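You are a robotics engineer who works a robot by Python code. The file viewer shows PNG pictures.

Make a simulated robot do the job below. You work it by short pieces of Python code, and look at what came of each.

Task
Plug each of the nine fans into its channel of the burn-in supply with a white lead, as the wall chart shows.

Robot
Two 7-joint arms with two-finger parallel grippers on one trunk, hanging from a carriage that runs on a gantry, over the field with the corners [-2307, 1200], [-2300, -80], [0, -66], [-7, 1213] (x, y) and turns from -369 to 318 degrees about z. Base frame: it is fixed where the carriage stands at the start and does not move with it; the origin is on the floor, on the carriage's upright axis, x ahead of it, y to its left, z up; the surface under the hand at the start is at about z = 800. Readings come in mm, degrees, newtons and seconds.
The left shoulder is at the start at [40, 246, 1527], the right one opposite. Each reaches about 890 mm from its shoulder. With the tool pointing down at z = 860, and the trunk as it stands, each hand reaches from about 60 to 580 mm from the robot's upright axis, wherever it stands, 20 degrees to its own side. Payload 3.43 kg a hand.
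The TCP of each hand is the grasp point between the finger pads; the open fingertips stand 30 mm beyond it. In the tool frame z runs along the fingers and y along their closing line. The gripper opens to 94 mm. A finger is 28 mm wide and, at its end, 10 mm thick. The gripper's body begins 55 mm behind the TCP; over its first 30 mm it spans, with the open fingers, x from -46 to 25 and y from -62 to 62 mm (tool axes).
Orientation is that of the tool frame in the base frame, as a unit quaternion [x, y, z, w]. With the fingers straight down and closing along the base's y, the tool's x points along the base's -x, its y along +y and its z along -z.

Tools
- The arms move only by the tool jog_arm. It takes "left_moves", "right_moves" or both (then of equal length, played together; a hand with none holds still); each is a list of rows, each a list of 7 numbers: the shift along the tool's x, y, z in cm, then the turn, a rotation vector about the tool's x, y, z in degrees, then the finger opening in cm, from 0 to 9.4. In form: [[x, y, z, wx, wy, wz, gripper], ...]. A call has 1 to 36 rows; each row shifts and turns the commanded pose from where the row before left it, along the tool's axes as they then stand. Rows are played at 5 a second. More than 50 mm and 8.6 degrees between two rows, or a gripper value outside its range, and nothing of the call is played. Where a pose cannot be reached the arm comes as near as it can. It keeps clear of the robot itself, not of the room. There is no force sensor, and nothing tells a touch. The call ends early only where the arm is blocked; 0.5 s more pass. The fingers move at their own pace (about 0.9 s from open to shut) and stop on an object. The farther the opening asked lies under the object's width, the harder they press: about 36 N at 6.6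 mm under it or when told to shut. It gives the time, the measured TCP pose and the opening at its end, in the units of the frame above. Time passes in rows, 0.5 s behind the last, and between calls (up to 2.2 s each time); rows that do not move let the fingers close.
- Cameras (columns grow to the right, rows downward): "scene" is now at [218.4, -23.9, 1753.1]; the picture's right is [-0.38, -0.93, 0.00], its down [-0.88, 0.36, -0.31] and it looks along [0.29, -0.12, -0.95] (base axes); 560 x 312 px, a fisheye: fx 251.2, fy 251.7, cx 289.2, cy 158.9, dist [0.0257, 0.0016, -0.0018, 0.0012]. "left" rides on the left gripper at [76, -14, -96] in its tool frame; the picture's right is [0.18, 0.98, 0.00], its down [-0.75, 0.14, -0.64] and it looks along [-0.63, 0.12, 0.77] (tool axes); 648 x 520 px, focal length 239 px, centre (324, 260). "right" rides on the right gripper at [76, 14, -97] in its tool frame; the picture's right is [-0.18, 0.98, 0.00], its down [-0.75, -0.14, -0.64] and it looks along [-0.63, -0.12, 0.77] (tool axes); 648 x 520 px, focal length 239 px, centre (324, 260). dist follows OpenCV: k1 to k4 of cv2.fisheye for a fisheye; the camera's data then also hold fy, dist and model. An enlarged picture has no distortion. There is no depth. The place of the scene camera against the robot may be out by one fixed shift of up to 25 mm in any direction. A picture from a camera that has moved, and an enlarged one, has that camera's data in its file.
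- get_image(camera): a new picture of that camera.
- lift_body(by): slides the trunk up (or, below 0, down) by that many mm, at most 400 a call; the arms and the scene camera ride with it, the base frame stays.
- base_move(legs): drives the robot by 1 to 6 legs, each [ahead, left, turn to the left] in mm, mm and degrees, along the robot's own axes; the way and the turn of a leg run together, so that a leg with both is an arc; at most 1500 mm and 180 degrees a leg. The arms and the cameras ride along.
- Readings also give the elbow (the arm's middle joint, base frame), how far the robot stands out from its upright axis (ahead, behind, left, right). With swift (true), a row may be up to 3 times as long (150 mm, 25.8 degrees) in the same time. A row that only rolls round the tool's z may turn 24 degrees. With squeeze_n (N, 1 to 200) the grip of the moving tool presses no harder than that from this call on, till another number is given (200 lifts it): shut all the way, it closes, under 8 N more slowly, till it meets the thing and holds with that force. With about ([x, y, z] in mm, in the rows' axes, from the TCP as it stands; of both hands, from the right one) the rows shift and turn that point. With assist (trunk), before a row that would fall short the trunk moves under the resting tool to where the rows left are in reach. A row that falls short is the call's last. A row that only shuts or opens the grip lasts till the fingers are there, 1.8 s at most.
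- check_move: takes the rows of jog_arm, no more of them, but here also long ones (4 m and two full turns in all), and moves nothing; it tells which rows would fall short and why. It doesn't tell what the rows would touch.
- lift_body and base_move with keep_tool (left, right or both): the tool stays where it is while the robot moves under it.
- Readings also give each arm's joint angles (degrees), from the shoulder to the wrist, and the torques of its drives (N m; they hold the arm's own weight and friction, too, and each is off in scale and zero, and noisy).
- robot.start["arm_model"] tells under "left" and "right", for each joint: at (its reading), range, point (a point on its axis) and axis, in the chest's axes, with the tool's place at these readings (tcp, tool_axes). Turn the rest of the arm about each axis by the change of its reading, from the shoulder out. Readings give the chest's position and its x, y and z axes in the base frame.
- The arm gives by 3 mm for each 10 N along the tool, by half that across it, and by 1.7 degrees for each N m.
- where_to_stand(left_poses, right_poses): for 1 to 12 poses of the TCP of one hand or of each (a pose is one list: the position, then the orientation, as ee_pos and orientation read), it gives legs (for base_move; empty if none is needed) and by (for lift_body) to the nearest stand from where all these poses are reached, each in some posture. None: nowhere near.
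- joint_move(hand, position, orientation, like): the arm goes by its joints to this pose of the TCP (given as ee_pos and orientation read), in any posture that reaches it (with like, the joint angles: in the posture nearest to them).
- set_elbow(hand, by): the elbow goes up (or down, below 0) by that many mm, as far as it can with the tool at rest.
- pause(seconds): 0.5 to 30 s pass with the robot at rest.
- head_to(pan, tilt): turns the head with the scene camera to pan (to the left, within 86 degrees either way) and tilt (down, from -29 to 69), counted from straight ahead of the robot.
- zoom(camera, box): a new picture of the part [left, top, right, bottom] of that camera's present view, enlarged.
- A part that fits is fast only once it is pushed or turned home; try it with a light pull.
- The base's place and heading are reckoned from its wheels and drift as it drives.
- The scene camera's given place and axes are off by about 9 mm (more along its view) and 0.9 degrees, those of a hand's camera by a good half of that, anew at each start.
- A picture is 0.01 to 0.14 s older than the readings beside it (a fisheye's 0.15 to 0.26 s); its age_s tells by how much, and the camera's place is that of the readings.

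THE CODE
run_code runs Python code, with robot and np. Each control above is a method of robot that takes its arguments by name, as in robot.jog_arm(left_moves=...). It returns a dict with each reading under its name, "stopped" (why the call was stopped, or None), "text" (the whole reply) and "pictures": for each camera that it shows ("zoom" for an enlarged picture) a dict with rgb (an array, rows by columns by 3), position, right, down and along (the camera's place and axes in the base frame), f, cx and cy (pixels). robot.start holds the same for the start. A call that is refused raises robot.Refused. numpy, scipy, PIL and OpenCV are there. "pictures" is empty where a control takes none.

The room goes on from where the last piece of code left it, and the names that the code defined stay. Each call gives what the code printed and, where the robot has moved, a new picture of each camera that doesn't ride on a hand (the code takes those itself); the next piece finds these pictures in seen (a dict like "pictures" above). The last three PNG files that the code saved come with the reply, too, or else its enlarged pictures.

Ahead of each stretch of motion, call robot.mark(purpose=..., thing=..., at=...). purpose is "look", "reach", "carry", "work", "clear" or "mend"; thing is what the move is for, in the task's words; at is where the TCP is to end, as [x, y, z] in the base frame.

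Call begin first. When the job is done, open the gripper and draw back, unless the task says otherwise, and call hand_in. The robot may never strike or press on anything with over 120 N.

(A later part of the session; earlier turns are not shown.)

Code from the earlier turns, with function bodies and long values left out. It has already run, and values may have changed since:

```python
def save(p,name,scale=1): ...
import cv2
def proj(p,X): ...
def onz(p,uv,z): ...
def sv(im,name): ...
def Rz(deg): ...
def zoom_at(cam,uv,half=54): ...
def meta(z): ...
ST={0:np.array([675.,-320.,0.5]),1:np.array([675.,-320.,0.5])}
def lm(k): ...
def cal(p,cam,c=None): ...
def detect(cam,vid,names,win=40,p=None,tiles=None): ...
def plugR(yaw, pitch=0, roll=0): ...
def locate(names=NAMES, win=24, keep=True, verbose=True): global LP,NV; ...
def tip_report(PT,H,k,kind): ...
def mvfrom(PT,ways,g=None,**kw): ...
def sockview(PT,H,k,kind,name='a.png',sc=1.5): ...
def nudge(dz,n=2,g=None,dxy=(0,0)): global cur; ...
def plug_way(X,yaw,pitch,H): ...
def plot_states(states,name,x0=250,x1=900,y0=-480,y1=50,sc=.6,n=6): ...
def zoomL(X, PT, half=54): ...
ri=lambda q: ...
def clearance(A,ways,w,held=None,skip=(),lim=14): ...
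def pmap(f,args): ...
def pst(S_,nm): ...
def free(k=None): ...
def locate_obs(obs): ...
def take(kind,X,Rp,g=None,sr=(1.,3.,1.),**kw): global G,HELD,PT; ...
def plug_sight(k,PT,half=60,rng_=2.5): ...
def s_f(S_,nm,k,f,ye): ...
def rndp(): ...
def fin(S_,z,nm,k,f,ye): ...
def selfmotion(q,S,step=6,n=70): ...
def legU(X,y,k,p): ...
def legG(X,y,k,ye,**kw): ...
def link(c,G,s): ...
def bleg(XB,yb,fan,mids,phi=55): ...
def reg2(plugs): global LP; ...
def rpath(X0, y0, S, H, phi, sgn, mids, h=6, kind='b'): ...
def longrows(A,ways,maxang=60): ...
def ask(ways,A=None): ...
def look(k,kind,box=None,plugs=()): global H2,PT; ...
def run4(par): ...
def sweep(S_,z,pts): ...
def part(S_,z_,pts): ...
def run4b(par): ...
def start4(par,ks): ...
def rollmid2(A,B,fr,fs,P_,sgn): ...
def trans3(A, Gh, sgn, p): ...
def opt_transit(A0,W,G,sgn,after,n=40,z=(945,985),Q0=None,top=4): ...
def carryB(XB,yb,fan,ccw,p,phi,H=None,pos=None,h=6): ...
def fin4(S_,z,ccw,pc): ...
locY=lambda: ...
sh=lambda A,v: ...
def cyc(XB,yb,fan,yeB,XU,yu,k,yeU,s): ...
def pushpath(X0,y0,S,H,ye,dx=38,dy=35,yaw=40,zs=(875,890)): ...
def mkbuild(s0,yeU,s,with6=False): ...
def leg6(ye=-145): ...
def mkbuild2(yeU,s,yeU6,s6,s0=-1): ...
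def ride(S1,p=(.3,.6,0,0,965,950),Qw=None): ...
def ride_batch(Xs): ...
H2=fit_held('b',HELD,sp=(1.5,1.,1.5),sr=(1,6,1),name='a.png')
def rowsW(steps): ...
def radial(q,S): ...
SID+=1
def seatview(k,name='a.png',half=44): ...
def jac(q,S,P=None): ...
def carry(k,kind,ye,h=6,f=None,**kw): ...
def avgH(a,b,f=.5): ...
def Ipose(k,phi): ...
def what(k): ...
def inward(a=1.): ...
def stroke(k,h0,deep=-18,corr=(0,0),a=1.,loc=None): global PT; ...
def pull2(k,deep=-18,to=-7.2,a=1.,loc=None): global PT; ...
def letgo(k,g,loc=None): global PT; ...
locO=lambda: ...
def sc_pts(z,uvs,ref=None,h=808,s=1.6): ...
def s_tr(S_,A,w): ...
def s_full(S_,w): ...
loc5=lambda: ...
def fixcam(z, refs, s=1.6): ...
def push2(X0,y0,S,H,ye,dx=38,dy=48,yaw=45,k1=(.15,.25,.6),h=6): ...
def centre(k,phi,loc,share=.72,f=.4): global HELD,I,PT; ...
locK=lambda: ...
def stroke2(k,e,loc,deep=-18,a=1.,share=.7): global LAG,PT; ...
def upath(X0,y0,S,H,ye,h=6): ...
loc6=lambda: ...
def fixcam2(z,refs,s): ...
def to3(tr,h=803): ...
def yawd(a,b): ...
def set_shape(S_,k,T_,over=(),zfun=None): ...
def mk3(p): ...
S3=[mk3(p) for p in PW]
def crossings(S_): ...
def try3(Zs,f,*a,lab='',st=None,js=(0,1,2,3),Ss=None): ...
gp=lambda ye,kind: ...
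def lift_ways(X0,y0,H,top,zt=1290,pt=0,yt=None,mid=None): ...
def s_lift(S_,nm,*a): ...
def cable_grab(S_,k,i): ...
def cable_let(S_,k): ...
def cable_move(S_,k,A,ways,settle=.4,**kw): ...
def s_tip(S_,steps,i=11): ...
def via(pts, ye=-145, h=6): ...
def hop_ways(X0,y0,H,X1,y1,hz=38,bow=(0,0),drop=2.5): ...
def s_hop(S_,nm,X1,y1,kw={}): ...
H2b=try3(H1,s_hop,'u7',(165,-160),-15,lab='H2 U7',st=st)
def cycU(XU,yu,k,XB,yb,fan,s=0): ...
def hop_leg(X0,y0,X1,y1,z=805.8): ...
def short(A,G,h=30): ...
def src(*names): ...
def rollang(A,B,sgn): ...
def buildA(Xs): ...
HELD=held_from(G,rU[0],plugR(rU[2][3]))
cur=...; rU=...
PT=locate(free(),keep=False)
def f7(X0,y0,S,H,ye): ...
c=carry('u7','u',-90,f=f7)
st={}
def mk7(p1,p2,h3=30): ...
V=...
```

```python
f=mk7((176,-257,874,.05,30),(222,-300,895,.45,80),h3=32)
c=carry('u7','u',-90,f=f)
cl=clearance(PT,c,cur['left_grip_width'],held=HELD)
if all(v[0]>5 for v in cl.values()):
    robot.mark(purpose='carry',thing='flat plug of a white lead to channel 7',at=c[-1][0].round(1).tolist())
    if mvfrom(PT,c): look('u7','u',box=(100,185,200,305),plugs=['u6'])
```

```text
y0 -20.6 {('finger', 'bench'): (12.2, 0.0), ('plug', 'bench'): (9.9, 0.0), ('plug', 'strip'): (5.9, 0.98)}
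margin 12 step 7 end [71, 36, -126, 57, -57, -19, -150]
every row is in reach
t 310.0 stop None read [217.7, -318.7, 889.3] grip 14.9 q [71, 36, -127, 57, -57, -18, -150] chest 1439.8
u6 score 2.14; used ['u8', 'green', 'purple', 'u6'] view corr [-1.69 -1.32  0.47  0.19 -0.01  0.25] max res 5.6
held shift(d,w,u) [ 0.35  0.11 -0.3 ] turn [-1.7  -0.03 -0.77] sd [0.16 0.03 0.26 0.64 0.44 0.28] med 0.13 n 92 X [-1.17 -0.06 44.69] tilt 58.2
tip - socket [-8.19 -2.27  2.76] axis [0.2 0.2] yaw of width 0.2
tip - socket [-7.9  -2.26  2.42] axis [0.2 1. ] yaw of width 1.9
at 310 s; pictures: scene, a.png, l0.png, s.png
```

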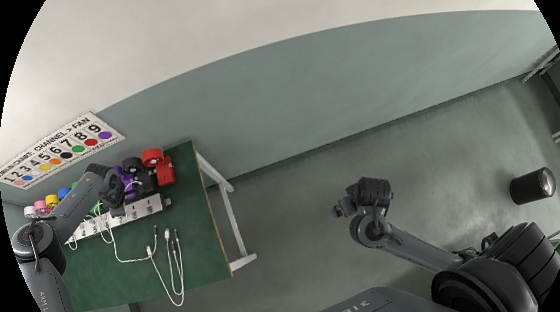

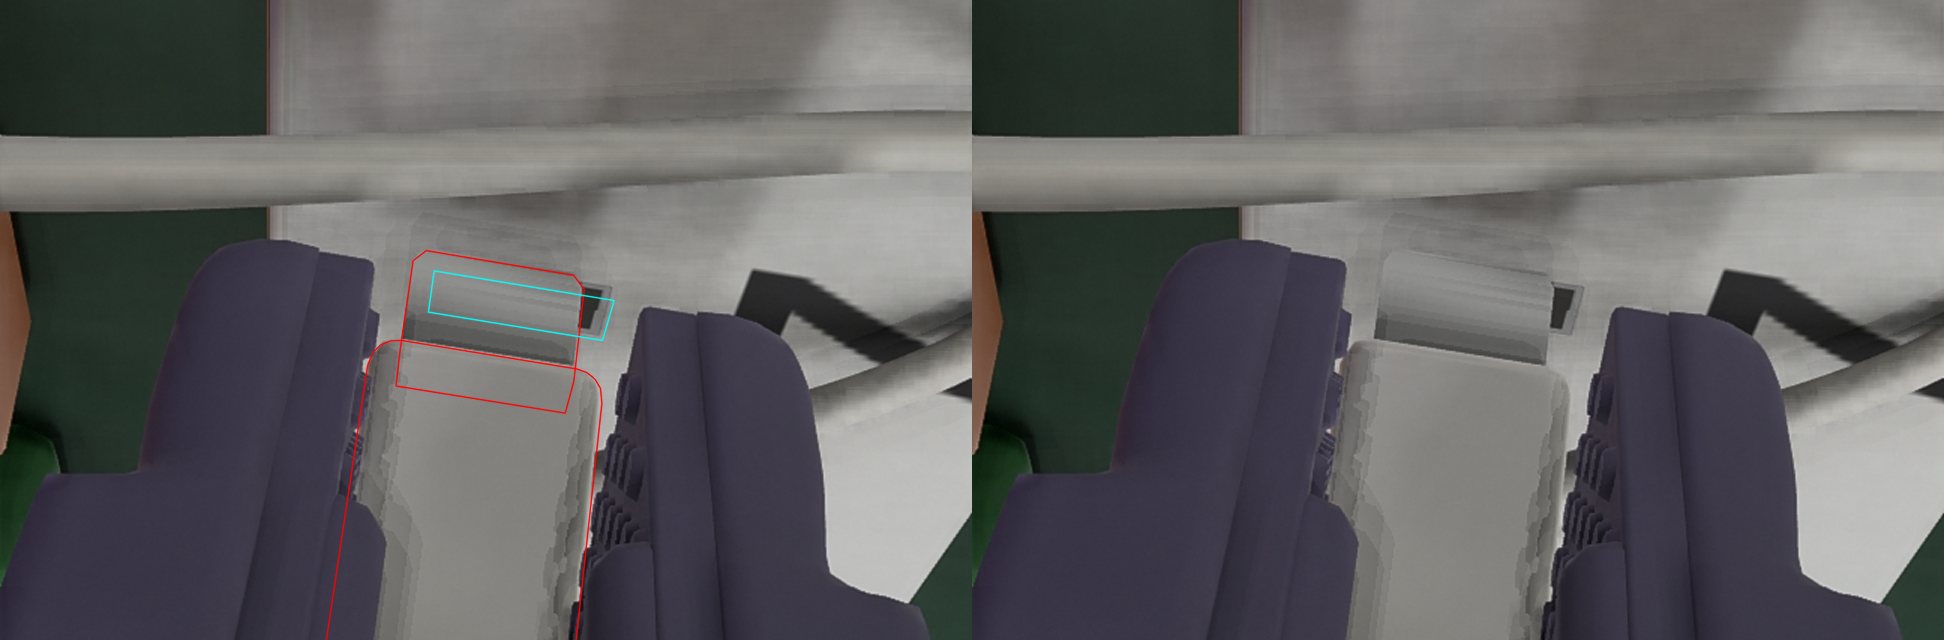

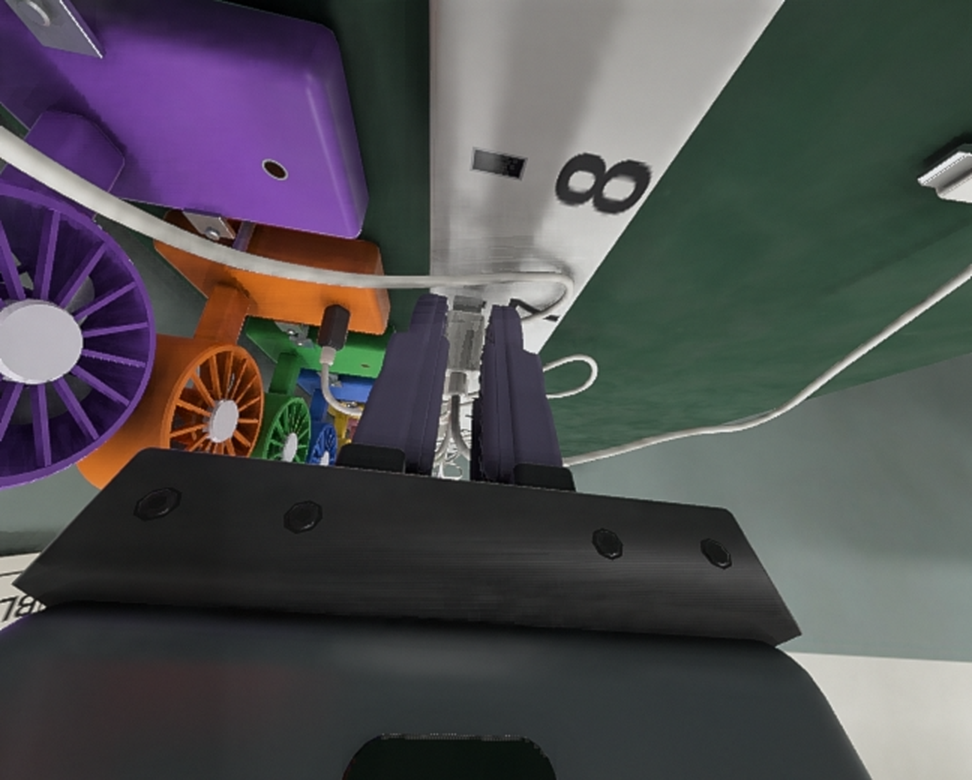

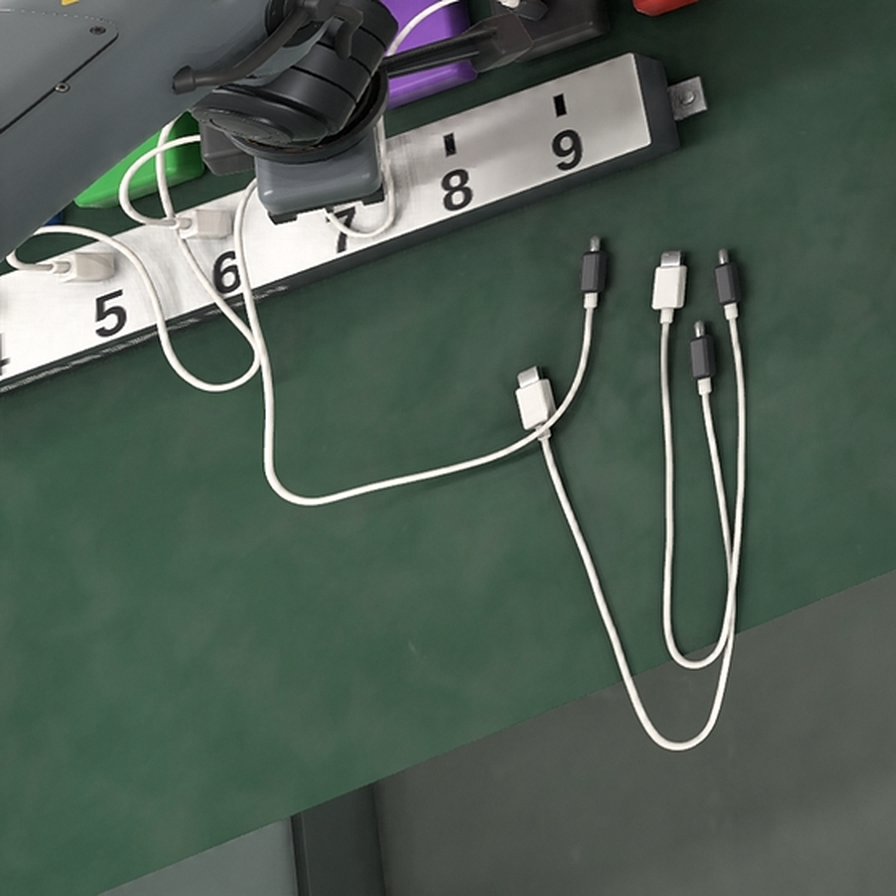

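```python
PT=locate(['u8','purple','green'],keep=False); tip_report(PT,HELD,'u7','u')
PT=locate(['u8','purple'],keep=False); tip_report(PT,HELD,'u7','u'); tip_report(PT,H2,'u7','u'); sockview(PT,HELD,'u7','u')
```

```text
seen ['u8', 'purple', 'green'] view corr [-1.8  -1.22  0.25  0.22 -0.04  0.18] max res 0.5
tip - socket [-8.34 -2.24  2.97] axis [0.2 0.3] yaw of width 0.2
seen ['u8', 'purple'] view corr [-1.87 -0.97  0.43  0.06 -0.09  0.2 ] max res 0.6
tip - socket [-8.32 -2.21  2.8 ] axis [0.1 0.3] yaw of width 0.2
tip - socket [-8.02 -2.2   2.45] axis [0. 1.] yaw of width 1.9
at 310 s; pictures: a.png
```

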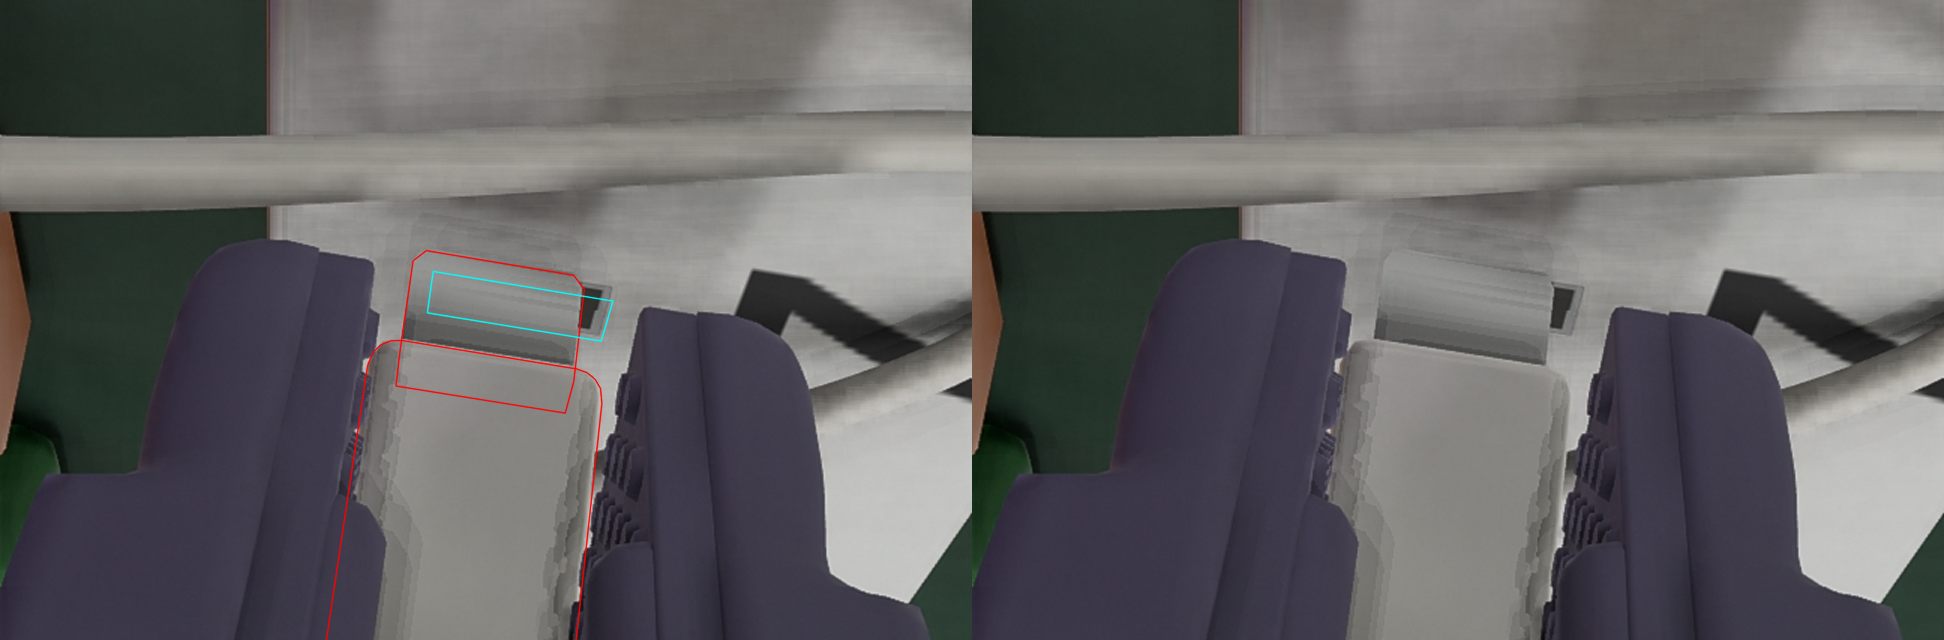

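```python
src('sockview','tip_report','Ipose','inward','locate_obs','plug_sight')
tl=[]
for k in ('u8','u7'):
    z=zoomL(lm(k),PT,22); im=cv2.resize(z['rgb'],None,fx=1.4,fy=1.4,interpolation=cv2.INTER_CUBIC)
    for (a_,b_),col in (((2.6,6.4),(0,255,255)),((3.4,7.2),(255,0,255))):
        P_=lm(k)+np.array([[-a_,-b_,0],[a_,-b_,0],[a_,b_,0],[-a_,b_,0]])@Rz(ST[SID][2]).T
        cv2.polylines(im,[((proj(z,P_)+.5)*1.4*16).astype(np.int32)],True,col,1,cv2.LINE_AA,4)
    tl.append(im)
sv(np.hstack(tl),'a.png')
```

```text
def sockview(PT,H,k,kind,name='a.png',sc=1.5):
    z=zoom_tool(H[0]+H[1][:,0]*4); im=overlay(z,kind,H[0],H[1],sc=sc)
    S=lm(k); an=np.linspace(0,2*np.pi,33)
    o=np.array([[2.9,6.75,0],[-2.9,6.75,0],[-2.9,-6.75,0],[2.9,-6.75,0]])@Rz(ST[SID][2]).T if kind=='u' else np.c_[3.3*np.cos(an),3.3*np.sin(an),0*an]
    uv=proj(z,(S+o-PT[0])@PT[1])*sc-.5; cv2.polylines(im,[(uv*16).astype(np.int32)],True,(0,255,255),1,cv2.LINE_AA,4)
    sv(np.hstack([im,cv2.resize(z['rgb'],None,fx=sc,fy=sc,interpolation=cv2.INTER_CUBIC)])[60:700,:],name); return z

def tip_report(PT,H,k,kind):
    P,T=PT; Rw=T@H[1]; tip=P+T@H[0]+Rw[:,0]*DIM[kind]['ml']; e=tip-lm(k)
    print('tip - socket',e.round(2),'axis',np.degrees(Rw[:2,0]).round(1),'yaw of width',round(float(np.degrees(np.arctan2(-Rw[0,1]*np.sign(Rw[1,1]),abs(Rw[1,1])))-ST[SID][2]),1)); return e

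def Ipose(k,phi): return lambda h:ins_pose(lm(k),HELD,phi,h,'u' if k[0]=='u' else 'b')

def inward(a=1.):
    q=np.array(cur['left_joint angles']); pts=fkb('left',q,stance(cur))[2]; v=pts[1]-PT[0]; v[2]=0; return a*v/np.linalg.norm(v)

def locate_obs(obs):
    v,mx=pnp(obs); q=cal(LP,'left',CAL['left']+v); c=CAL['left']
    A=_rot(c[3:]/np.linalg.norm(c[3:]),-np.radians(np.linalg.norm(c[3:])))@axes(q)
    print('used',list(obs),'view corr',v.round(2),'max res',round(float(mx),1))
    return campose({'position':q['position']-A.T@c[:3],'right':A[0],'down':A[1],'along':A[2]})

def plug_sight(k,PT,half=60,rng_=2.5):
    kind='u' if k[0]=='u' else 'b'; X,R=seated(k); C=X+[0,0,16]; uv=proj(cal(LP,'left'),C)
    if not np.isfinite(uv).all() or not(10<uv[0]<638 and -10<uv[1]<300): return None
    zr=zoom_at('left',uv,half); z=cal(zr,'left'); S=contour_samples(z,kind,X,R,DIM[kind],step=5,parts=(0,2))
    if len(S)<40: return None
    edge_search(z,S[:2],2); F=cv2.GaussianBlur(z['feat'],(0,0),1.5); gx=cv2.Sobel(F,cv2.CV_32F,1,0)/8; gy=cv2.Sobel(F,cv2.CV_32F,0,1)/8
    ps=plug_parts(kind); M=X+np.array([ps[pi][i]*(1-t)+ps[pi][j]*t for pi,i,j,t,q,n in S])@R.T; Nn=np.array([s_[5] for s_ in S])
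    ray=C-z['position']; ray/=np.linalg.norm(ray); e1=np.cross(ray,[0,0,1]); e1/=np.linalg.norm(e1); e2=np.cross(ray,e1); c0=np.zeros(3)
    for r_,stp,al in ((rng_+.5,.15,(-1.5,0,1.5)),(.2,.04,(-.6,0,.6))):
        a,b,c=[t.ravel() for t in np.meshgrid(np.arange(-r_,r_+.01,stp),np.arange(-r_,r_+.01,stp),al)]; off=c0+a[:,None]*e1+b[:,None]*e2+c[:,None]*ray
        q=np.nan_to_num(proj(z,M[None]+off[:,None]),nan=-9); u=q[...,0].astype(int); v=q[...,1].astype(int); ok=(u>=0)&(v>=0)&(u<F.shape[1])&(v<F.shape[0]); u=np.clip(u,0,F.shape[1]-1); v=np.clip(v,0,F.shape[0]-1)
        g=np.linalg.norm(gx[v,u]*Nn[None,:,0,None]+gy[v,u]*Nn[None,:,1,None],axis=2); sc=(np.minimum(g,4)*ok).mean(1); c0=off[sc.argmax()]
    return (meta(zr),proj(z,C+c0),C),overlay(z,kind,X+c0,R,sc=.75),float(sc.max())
at 310 s; pictures: a.png
```

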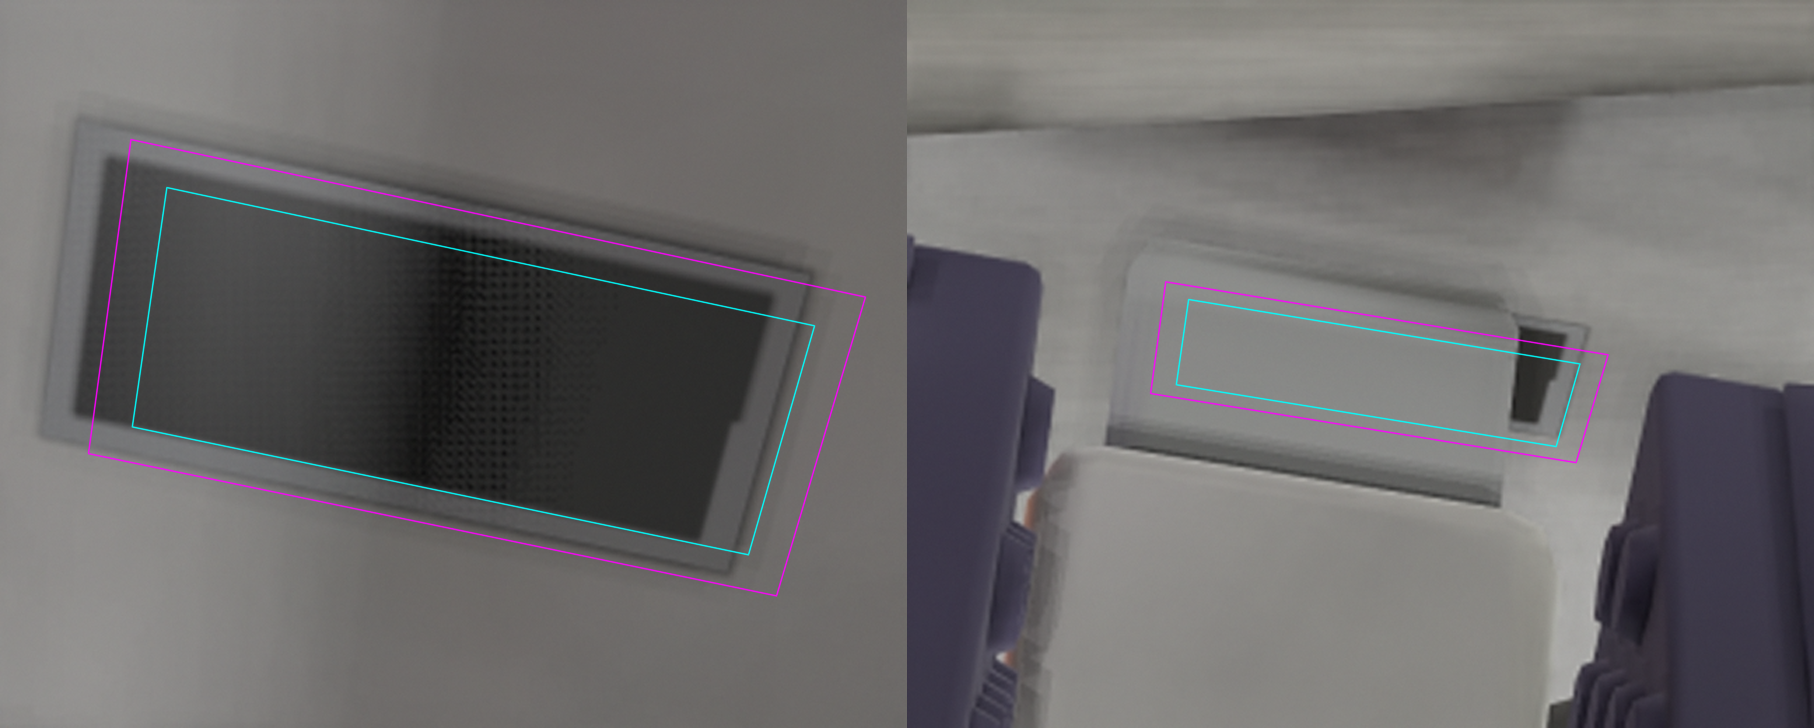

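```python
z8=zoomL(lm('u8'),PT,22); z7=zoomL(lm('u7'),PT,22)
for uv in ((78,115),(815,272),(733,573),(41,436),(107,155),(774,294),(700,541),(74,413)): print((onz(z8,np.array(uv)/1.4-.5,lm('u8')[2])-lm('u8')).round(2))
for uv in ((683,327),(649,437),(660,334),(631,424)): print('7',(onz(z7,np.array(uv)/1.4-.5,lm('u7')[2])-lm('u7')).round(2))
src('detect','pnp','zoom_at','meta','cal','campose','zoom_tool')
```

```text
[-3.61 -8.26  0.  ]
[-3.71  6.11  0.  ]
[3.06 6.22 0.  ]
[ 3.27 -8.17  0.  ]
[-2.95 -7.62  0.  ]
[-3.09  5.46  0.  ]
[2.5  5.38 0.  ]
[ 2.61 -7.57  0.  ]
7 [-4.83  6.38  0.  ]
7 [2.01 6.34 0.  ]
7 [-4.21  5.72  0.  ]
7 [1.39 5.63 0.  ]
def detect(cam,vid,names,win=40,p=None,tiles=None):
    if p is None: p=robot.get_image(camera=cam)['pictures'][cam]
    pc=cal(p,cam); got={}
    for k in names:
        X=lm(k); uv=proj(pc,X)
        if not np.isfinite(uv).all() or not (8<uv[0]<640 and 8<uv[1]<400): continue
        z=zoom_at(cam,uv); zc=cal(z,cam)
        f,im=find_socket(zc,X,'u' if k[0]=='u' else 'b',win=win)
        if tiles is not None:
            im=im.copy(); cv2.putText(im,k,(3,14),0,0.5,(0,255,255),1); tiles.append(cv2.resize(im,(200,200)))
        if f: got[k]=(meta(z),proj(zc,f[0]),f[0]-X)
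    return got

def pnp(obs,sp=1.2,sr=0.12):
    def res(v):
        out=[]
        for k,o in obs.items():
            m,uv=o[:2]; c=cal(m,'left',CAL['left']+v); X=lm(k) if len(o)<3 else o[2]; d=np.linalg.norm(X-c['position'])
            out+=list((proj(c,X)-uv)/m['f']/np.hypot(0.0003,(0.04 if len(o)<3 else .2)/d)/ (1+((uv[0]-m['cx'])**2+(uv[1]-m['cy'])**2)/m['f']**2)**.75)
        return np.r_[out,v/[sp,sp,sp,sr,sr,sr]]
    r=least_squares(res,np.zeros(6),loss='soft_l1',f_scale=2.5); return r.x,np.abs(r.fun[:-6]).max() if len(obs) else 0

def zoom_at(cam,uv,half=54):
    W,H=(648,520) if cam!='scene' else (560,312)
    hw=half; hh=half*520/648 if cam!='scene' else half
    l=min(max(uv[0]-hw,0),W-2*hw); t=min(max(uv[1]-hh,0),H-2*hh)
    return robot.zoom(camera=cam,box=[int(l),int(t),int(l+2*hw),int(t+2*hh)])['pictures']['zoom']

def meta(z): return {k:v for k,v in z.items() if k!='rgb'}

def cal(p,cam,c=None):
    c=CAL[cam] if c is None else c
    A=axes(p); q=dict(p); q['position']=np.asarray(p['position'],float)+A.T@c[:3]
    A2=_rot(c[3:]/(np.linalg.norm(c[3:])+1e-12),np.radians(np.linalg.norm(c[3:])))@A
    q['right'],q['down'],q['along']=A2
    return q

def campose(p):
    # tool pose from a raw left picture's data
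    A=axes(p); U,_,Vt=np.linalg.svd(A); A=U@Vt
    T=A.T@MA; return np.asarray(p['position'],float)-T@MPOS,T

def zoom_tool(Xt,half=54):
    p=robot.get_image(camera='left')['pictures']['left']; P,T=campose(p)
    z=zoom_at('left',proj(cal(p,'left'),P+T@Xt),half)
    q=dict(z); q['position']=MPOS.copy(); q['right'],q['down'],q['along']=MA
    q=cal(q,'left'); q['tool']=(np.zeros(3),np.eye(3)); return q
at 310 s; pictures: 1733_zoom.png, 1735_zoom.png
```

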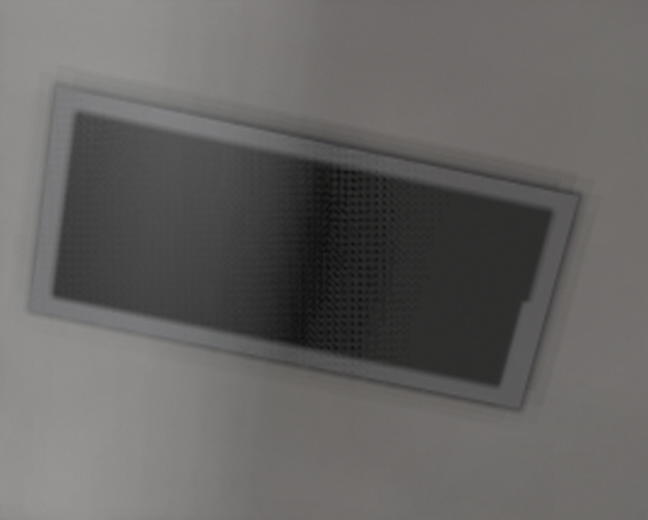

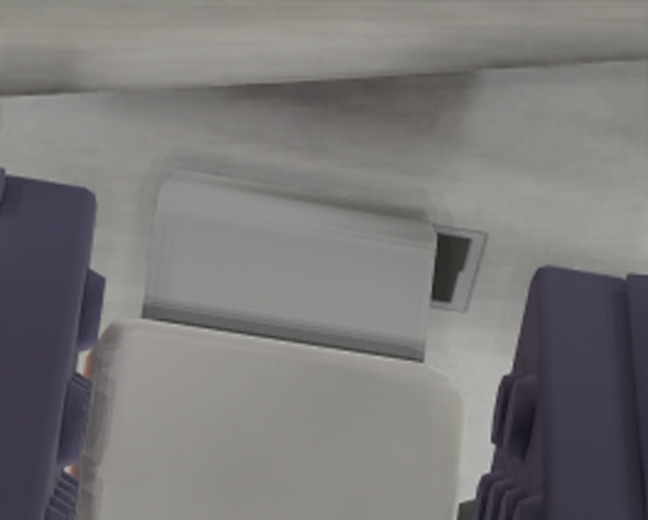

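```python
from scipy.ndimage import map_coordinates
def usb_sight(k,rng_=2.5,half=26,part=None):
    X=lm(k); uv=proj(cal(LP,'left'),X)
    if not np.isfinite(uv).all() or not(8<uv[0]<640 and 8<uv[1]<400): return None
    zr=zoom_at('left',uv,half); z=cal(zr,'left'); F=cv2.GaussianBlur(np.log(z['rgb'].astype(np.float32).mean(2)+12),(0,0),2.0)
    a,b=2.79,6.5; R=Rz(ST[SID][2]); P_=[];N_=[]
    for t in np.linspace(-.85,.85,14):
        for s in (-1,1): P_.append([s*a,t*b,0]); N_.append([s,0,0])
    for t in np.linspace(-.8,.8,10):
        P_.append([t*a,-b,0]); N_.append([0,-1,0]); P_.append([t*a,b if t<0 else b-.2,0]); N_.append([0,1,0])
    P_=np.array(P_,float); N_=np.array(N_,float)
    if part is not None: m=P_[:,1]>part; P_,N_=P_[m],N_[m]
    P_=P_@R.T; N_=N_@R.T; c0=np.zeros(3)
    for r_,stp in ((rng_,.12),(.2,.025)):
        u,v=[t.ravel() for t in np.meshgrid(np.arange(-r_,r_+.001,stp),np.arange(-r_,r_+.001,stp))]; off=c0+np.c_[u,v,0*u]
        def smp(d):
            q=np.nan_to_num(proj(z,X+P_[None]+N_[None]*d+off[:,None]),nan=-9); return map_coordinates(F,[q[...,1],q[...,0]],order=1,mode='nearest')
        g=smp(.2)-smp(-.2); sc=np.tanh(g/.45).mean(1); c0=off[sc.argmax()]
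    im=z['rgb'].copy(); o=np.array([[a,b,0],[-a,b,0],[-a,-b,0],[a,-b,0]])@R.T
    cv2.polylines(im,[(proj(z,X+c0+o)*16).astype(np.int32)],True,(0,255,255),1,cv2.LINE_AA,4)
    return (meta(zr),proj(z,X+c0)),im,float(sc.max()),c0
def locate3(us,fans=(),plugs=(),parts={},show=None):
    global LP
    LP=robot.get_image(camera='left')['pictures']['left']; g=detect('left','x',list(fans),win=24,p=LP); obs={k:(o[0],o[1]) for k,o in g.items()}; tl=[]
    for k in list(us)+list(parts):
        r=usb_sight(k,part=parts.get(k))
        if r: obs[k]=r[0]; tl.append(cv2.resize(r[1],(486,390))); print(k,round(r[2],2),r[3][:2].round(2),end='; ')
    for k in plugs:
        r=plug_sight(k,None)
        if r: obs[k]=r[0]; tl.append(r[1]); print(k,'score',round(r[2],2),end='; ')
    if show and tl: sv(np.hstack(tl),show)
    return locate_obs(obs)
PT=locate3(['u8'],['purple','green'],show='b.png'); tip_report(PT,HELD,'u7','u')
PT=locate3(['u8'],['purple','green'],parts={'u7':4.2},show='b.png'); tip_report(PT,HELD,'u7','u'); tip_report(PT,H2,'u7','u'); sockview(PT,HELD,'u7','u')
```

```text
u8 0.78 [-0.05  0.98]; used ['purple', 'green', 'u8'] view corr [-0.86  0.41 -0.78 -0.03  0.07  0.03] max res 0.2
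tip - socket [-9.31 -1.51  4.19] axis [-0.   0.4] yaw of width 0.0
u8 0.78 [-0.05  0.98]; u7 0.76 [-0.63  1.17]; used ['purple', 'green', 'u8', 'u7'] view corr [-0.92  0.35 -0.75 -0.01  0.07  0.01] max res 1.2
tip - socket [-9.26 -1.55  4.17] axis [0.  0.4] yaw of width 0.0
tip - socket [-8.96 -1.54  3.82] axis [-0.   1.1] yaw of width 1.7
at 310 s; pictures: b.png, a.png
```

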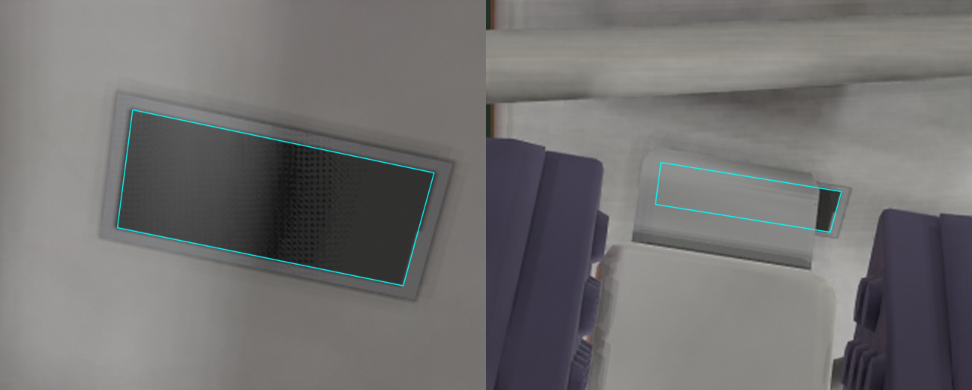

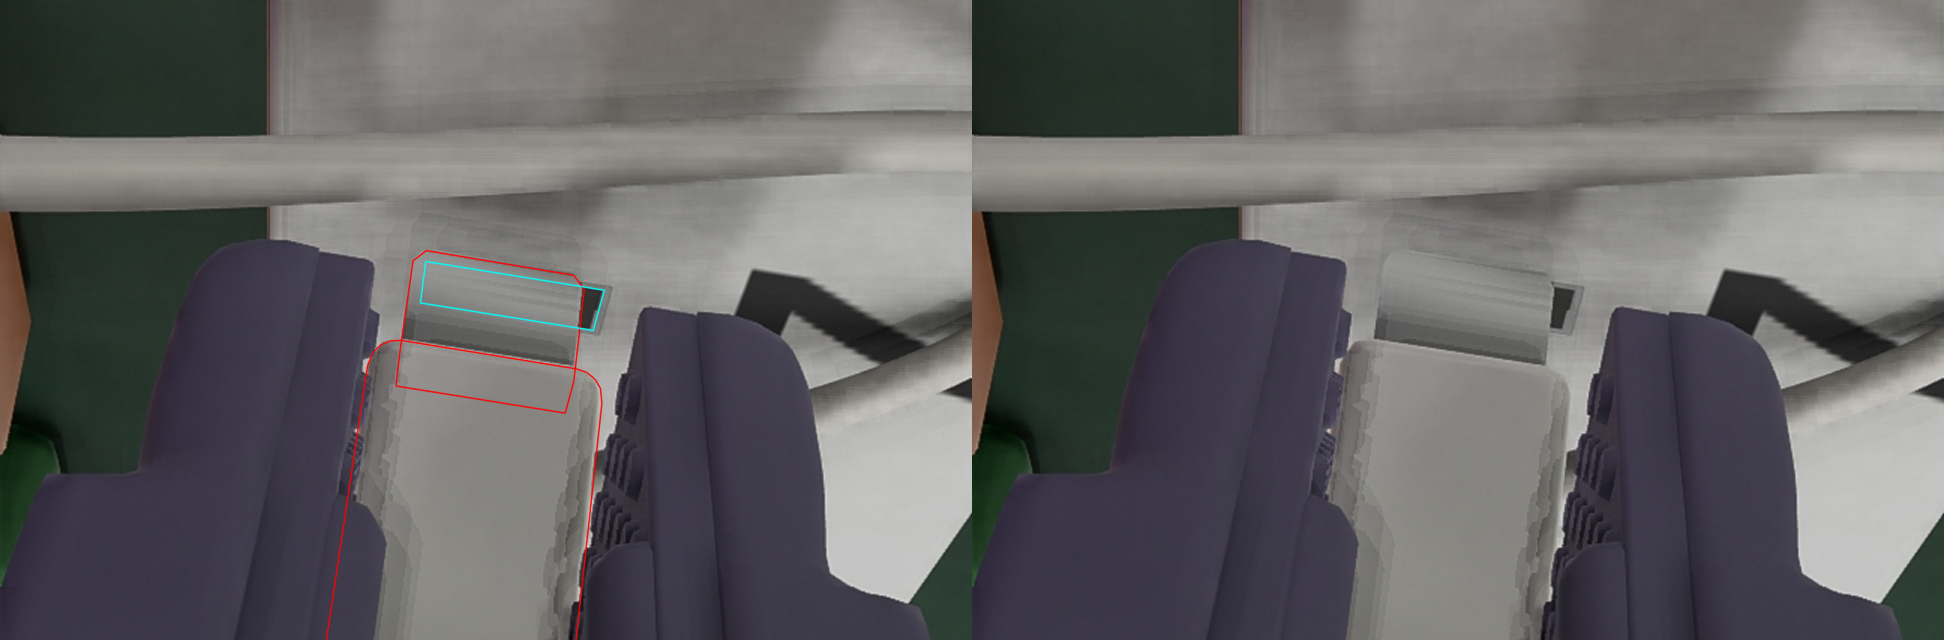

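```python
loc=lambda:locate3(['u8'],['purple','green'])
e=centre('u7',0,loc,share=.92); save(LP,'l0.png',1.5)
```

```text
tip - socket [-9.14 -1.55  4.03] axis [-0.   0.7] yaw of width 0.7
t 311.0 stop None read [224.9, -316.3, 886.8] grip 14.9 q [71, 36, -127, 57, -55, -18, -151] chest 1439.7
u8 0.76 [-0.22  0.79]; used ['purple', 'green', 'u8'] view corr [-0.71  0.54 -0.95  0.07  0.03  0.08] max res 0.3
tip - socket [-2.28  0.2   0.66] axis [-0.3  0.2] yaw of width 0.2
at 311 s; pictures: scene, a.png, l0.png
```

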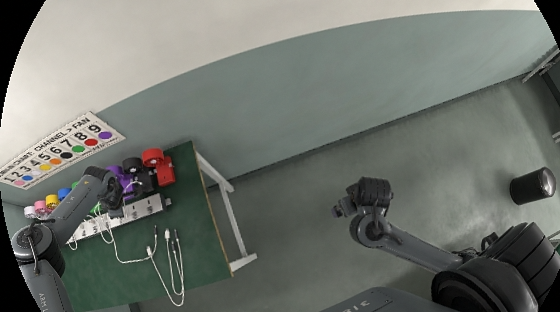

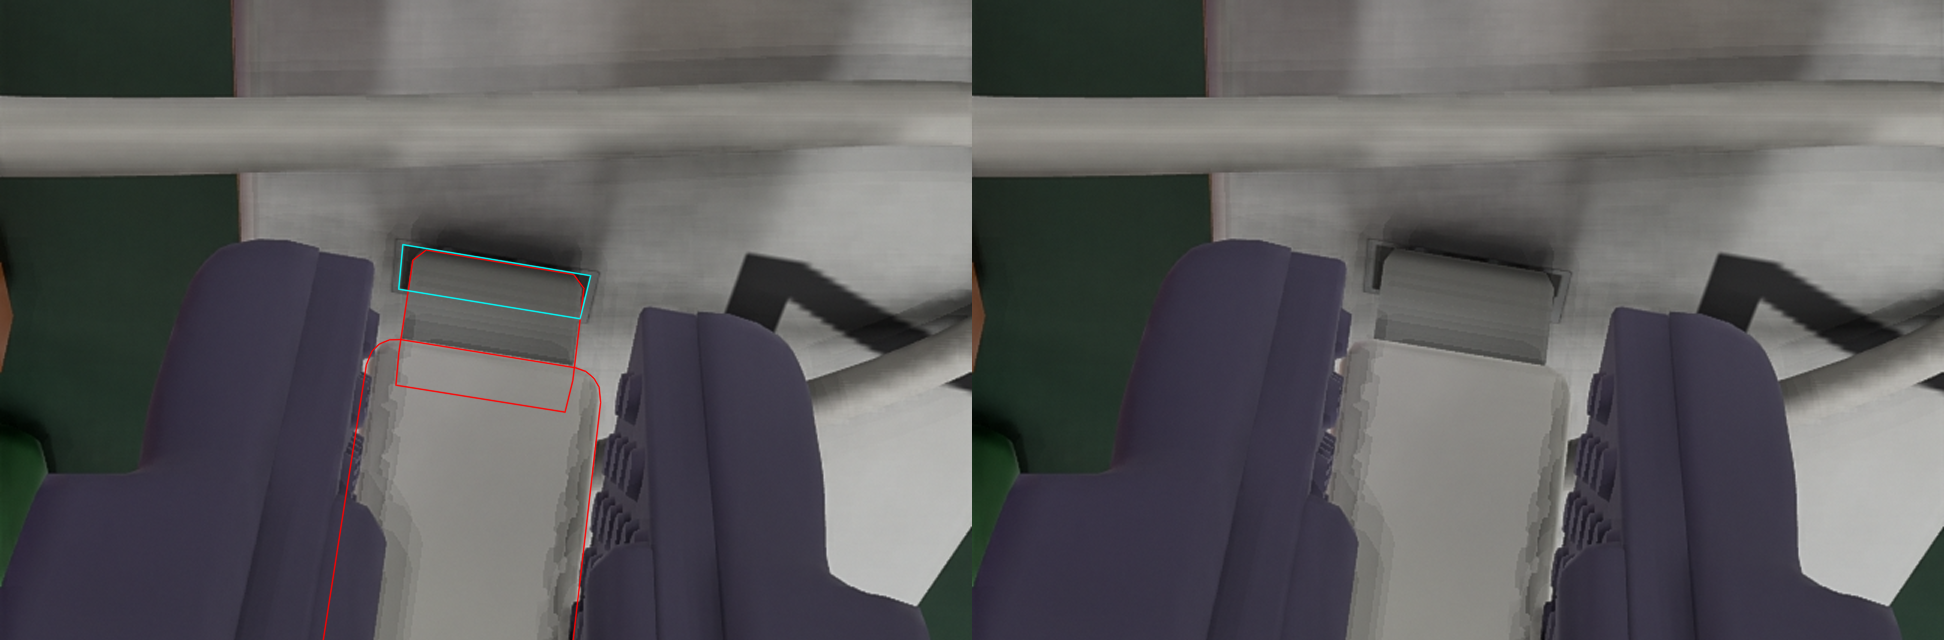

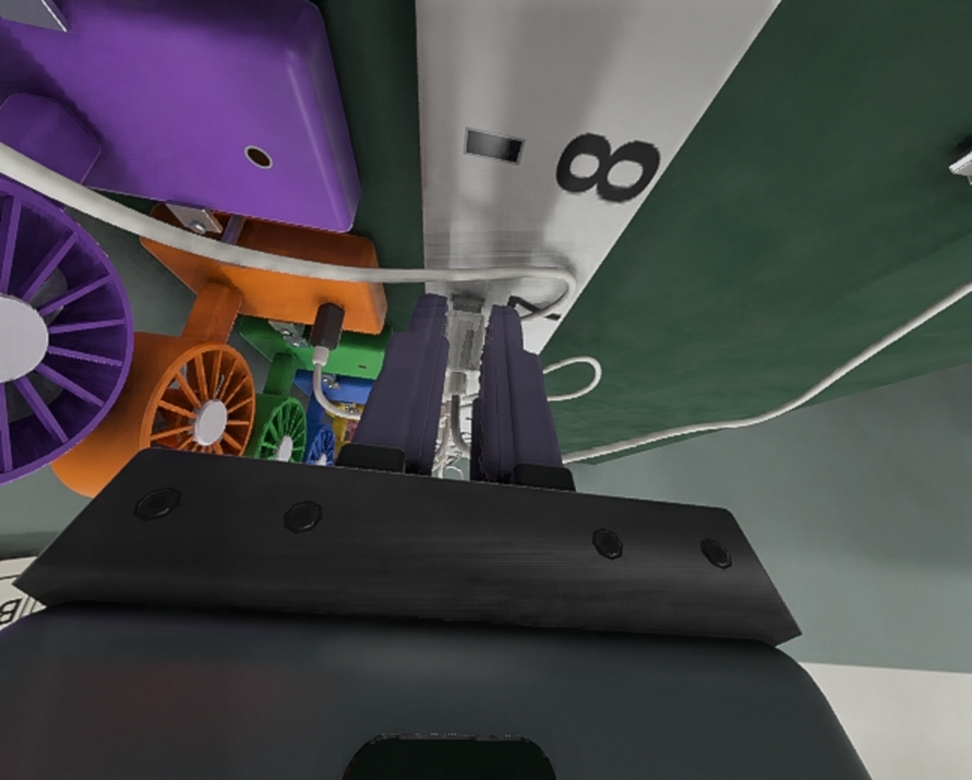

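```python
nudge(0.7,n=1,dxy=(2.0,-0.1))
PT=loc(); e=tip_report(PT,HELD,'u7','u'); sockview(PT,HELD,'u7','u')
```

```text
t 311.5 stop None read [227.1, -317.6, 887.1] grip 14.9 torq [21.47, 2.51, 6.19, -2.32, -0.82, -0.4, -0.13]
u8 0.65 [0.12 1.61]; used ['purple', 'green', 'u8'] view corr [-1.48 -0.3  -0.31  0.02  0.04  0.02] max res 0.1
tip - socket [-0.36 -0.32  1.48] axis [-0.3  0.2] yaw of width 0.2
at 311 s; pictures: scene, a.png
```

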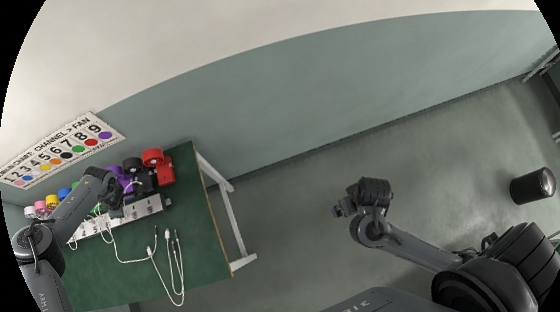

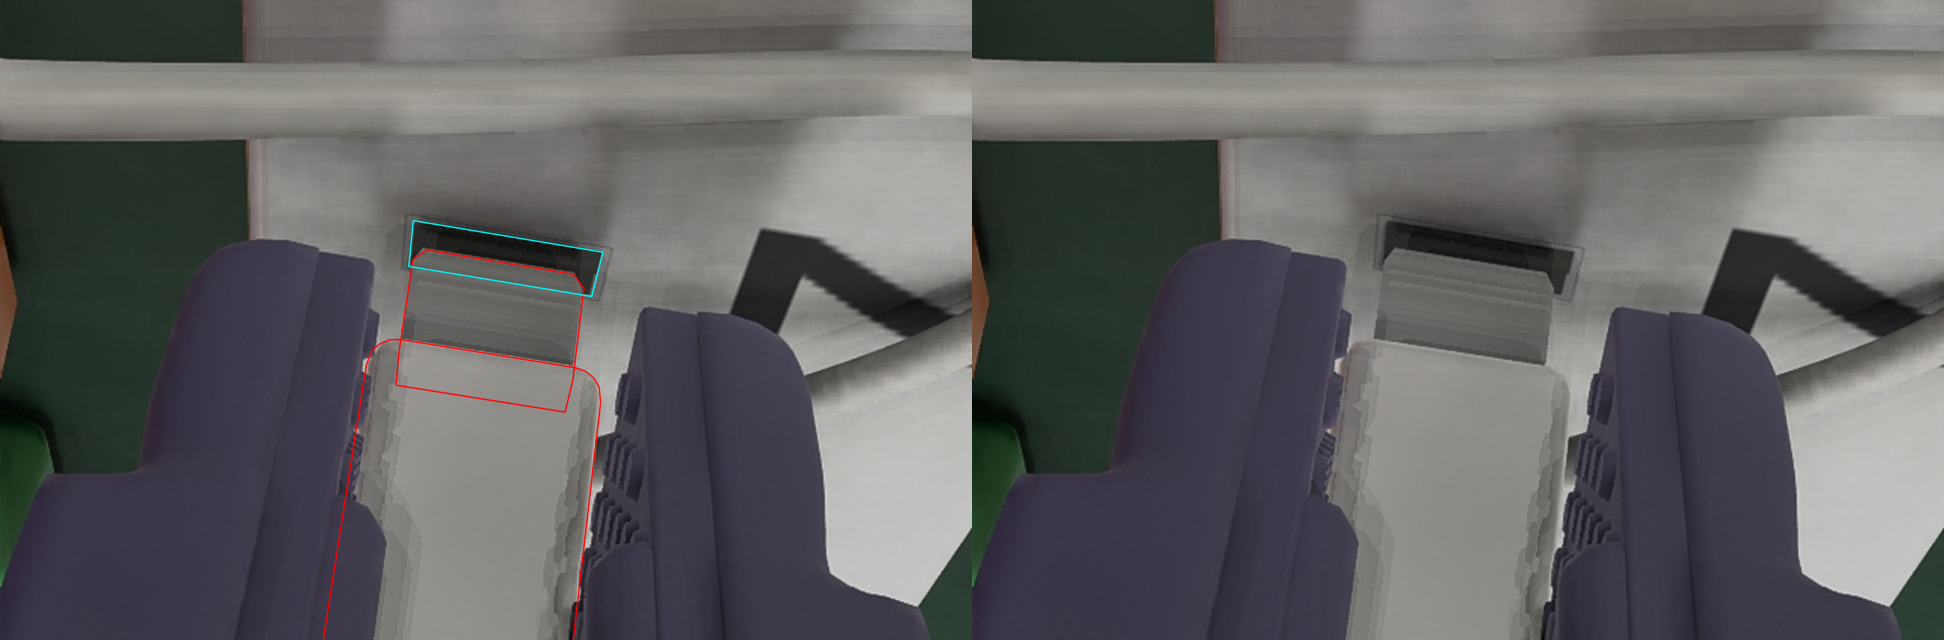

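```python
e=stroke2('u7',e,loc,a=1.0); save(LP,'l0.png',1.5)
```

```text
t 312.7 stop None read [225.9, -317.4, 877.3] grip 14.9 q [69, 35, -127, 54, -54, -18, -151] chest 1440.5
[11.76, 1.34, 4.22, -1.31, 2.56, 1.02, -0.09]
u8 0.74 [1.53 0.86]; used ['purple', 'green', 'u8'] view corr [-0.58 -0.58 -1.55  0.01  0.02  0.02] max res 0.1
tip - socket [ 0.46 -0.17 -9.3 ] axis [0.8 0.1] yaw of width 0.2
at 313 s; pictures: scene, a.png, l0.png
```

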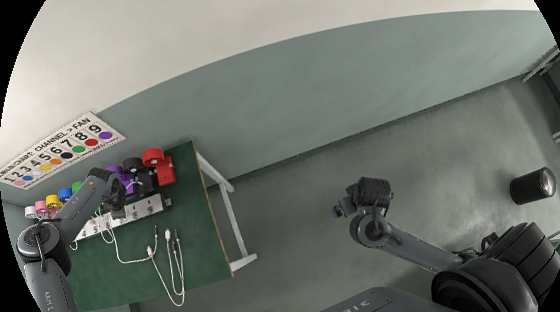

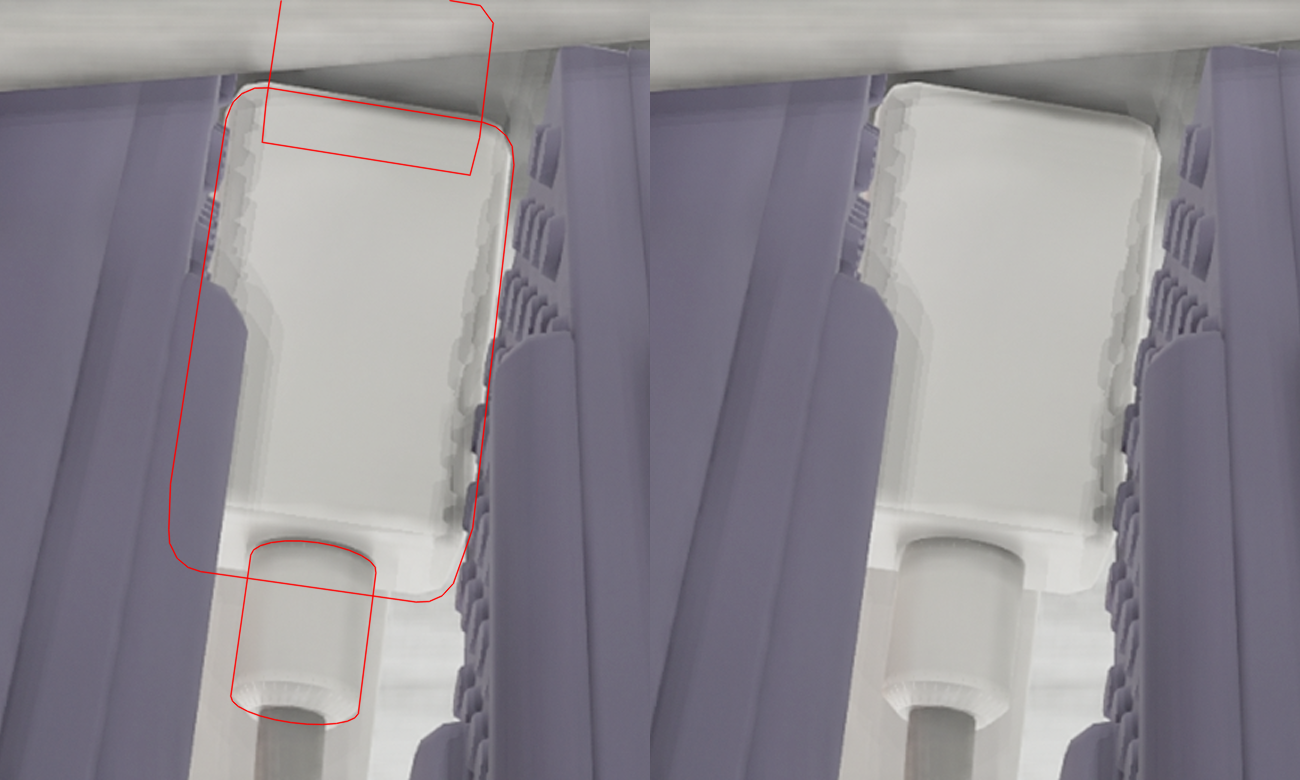

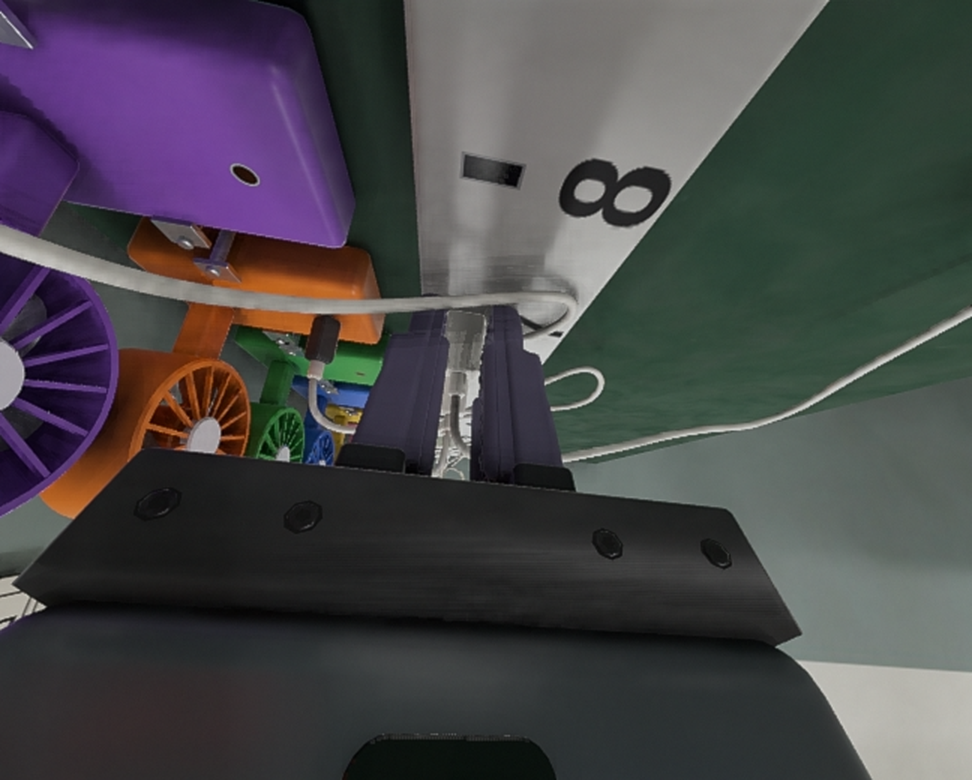

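```python
e=pull2('u7',a=1.0,to=-8.0,loc=loc); print(cur['left_joint torques']); seatview('u7')
```

```text
t 313.4 stop None read [227.1, -318.0, 876.6] grip 14.9 torq [21.77, 2.39, 5.97, -2.55, -1.05, -0.3, -0.21]
rose -0.7
u8 0.79 [0.93 0.19]; used ['purple', 'green', 'u8'] view corr [-0.16 -0.01 -1.52  0.04 -0.05 -0.03] max res 0.4
tip - socket [ 0.35 -0.17 -9.18] axis [-0.  -0.1] yaw of width -0.1
[21.77, 2.39, 5.97, -2.55, -1.05, -0.3, -0.21]
at 313 s; pictures: scene, a.png
```

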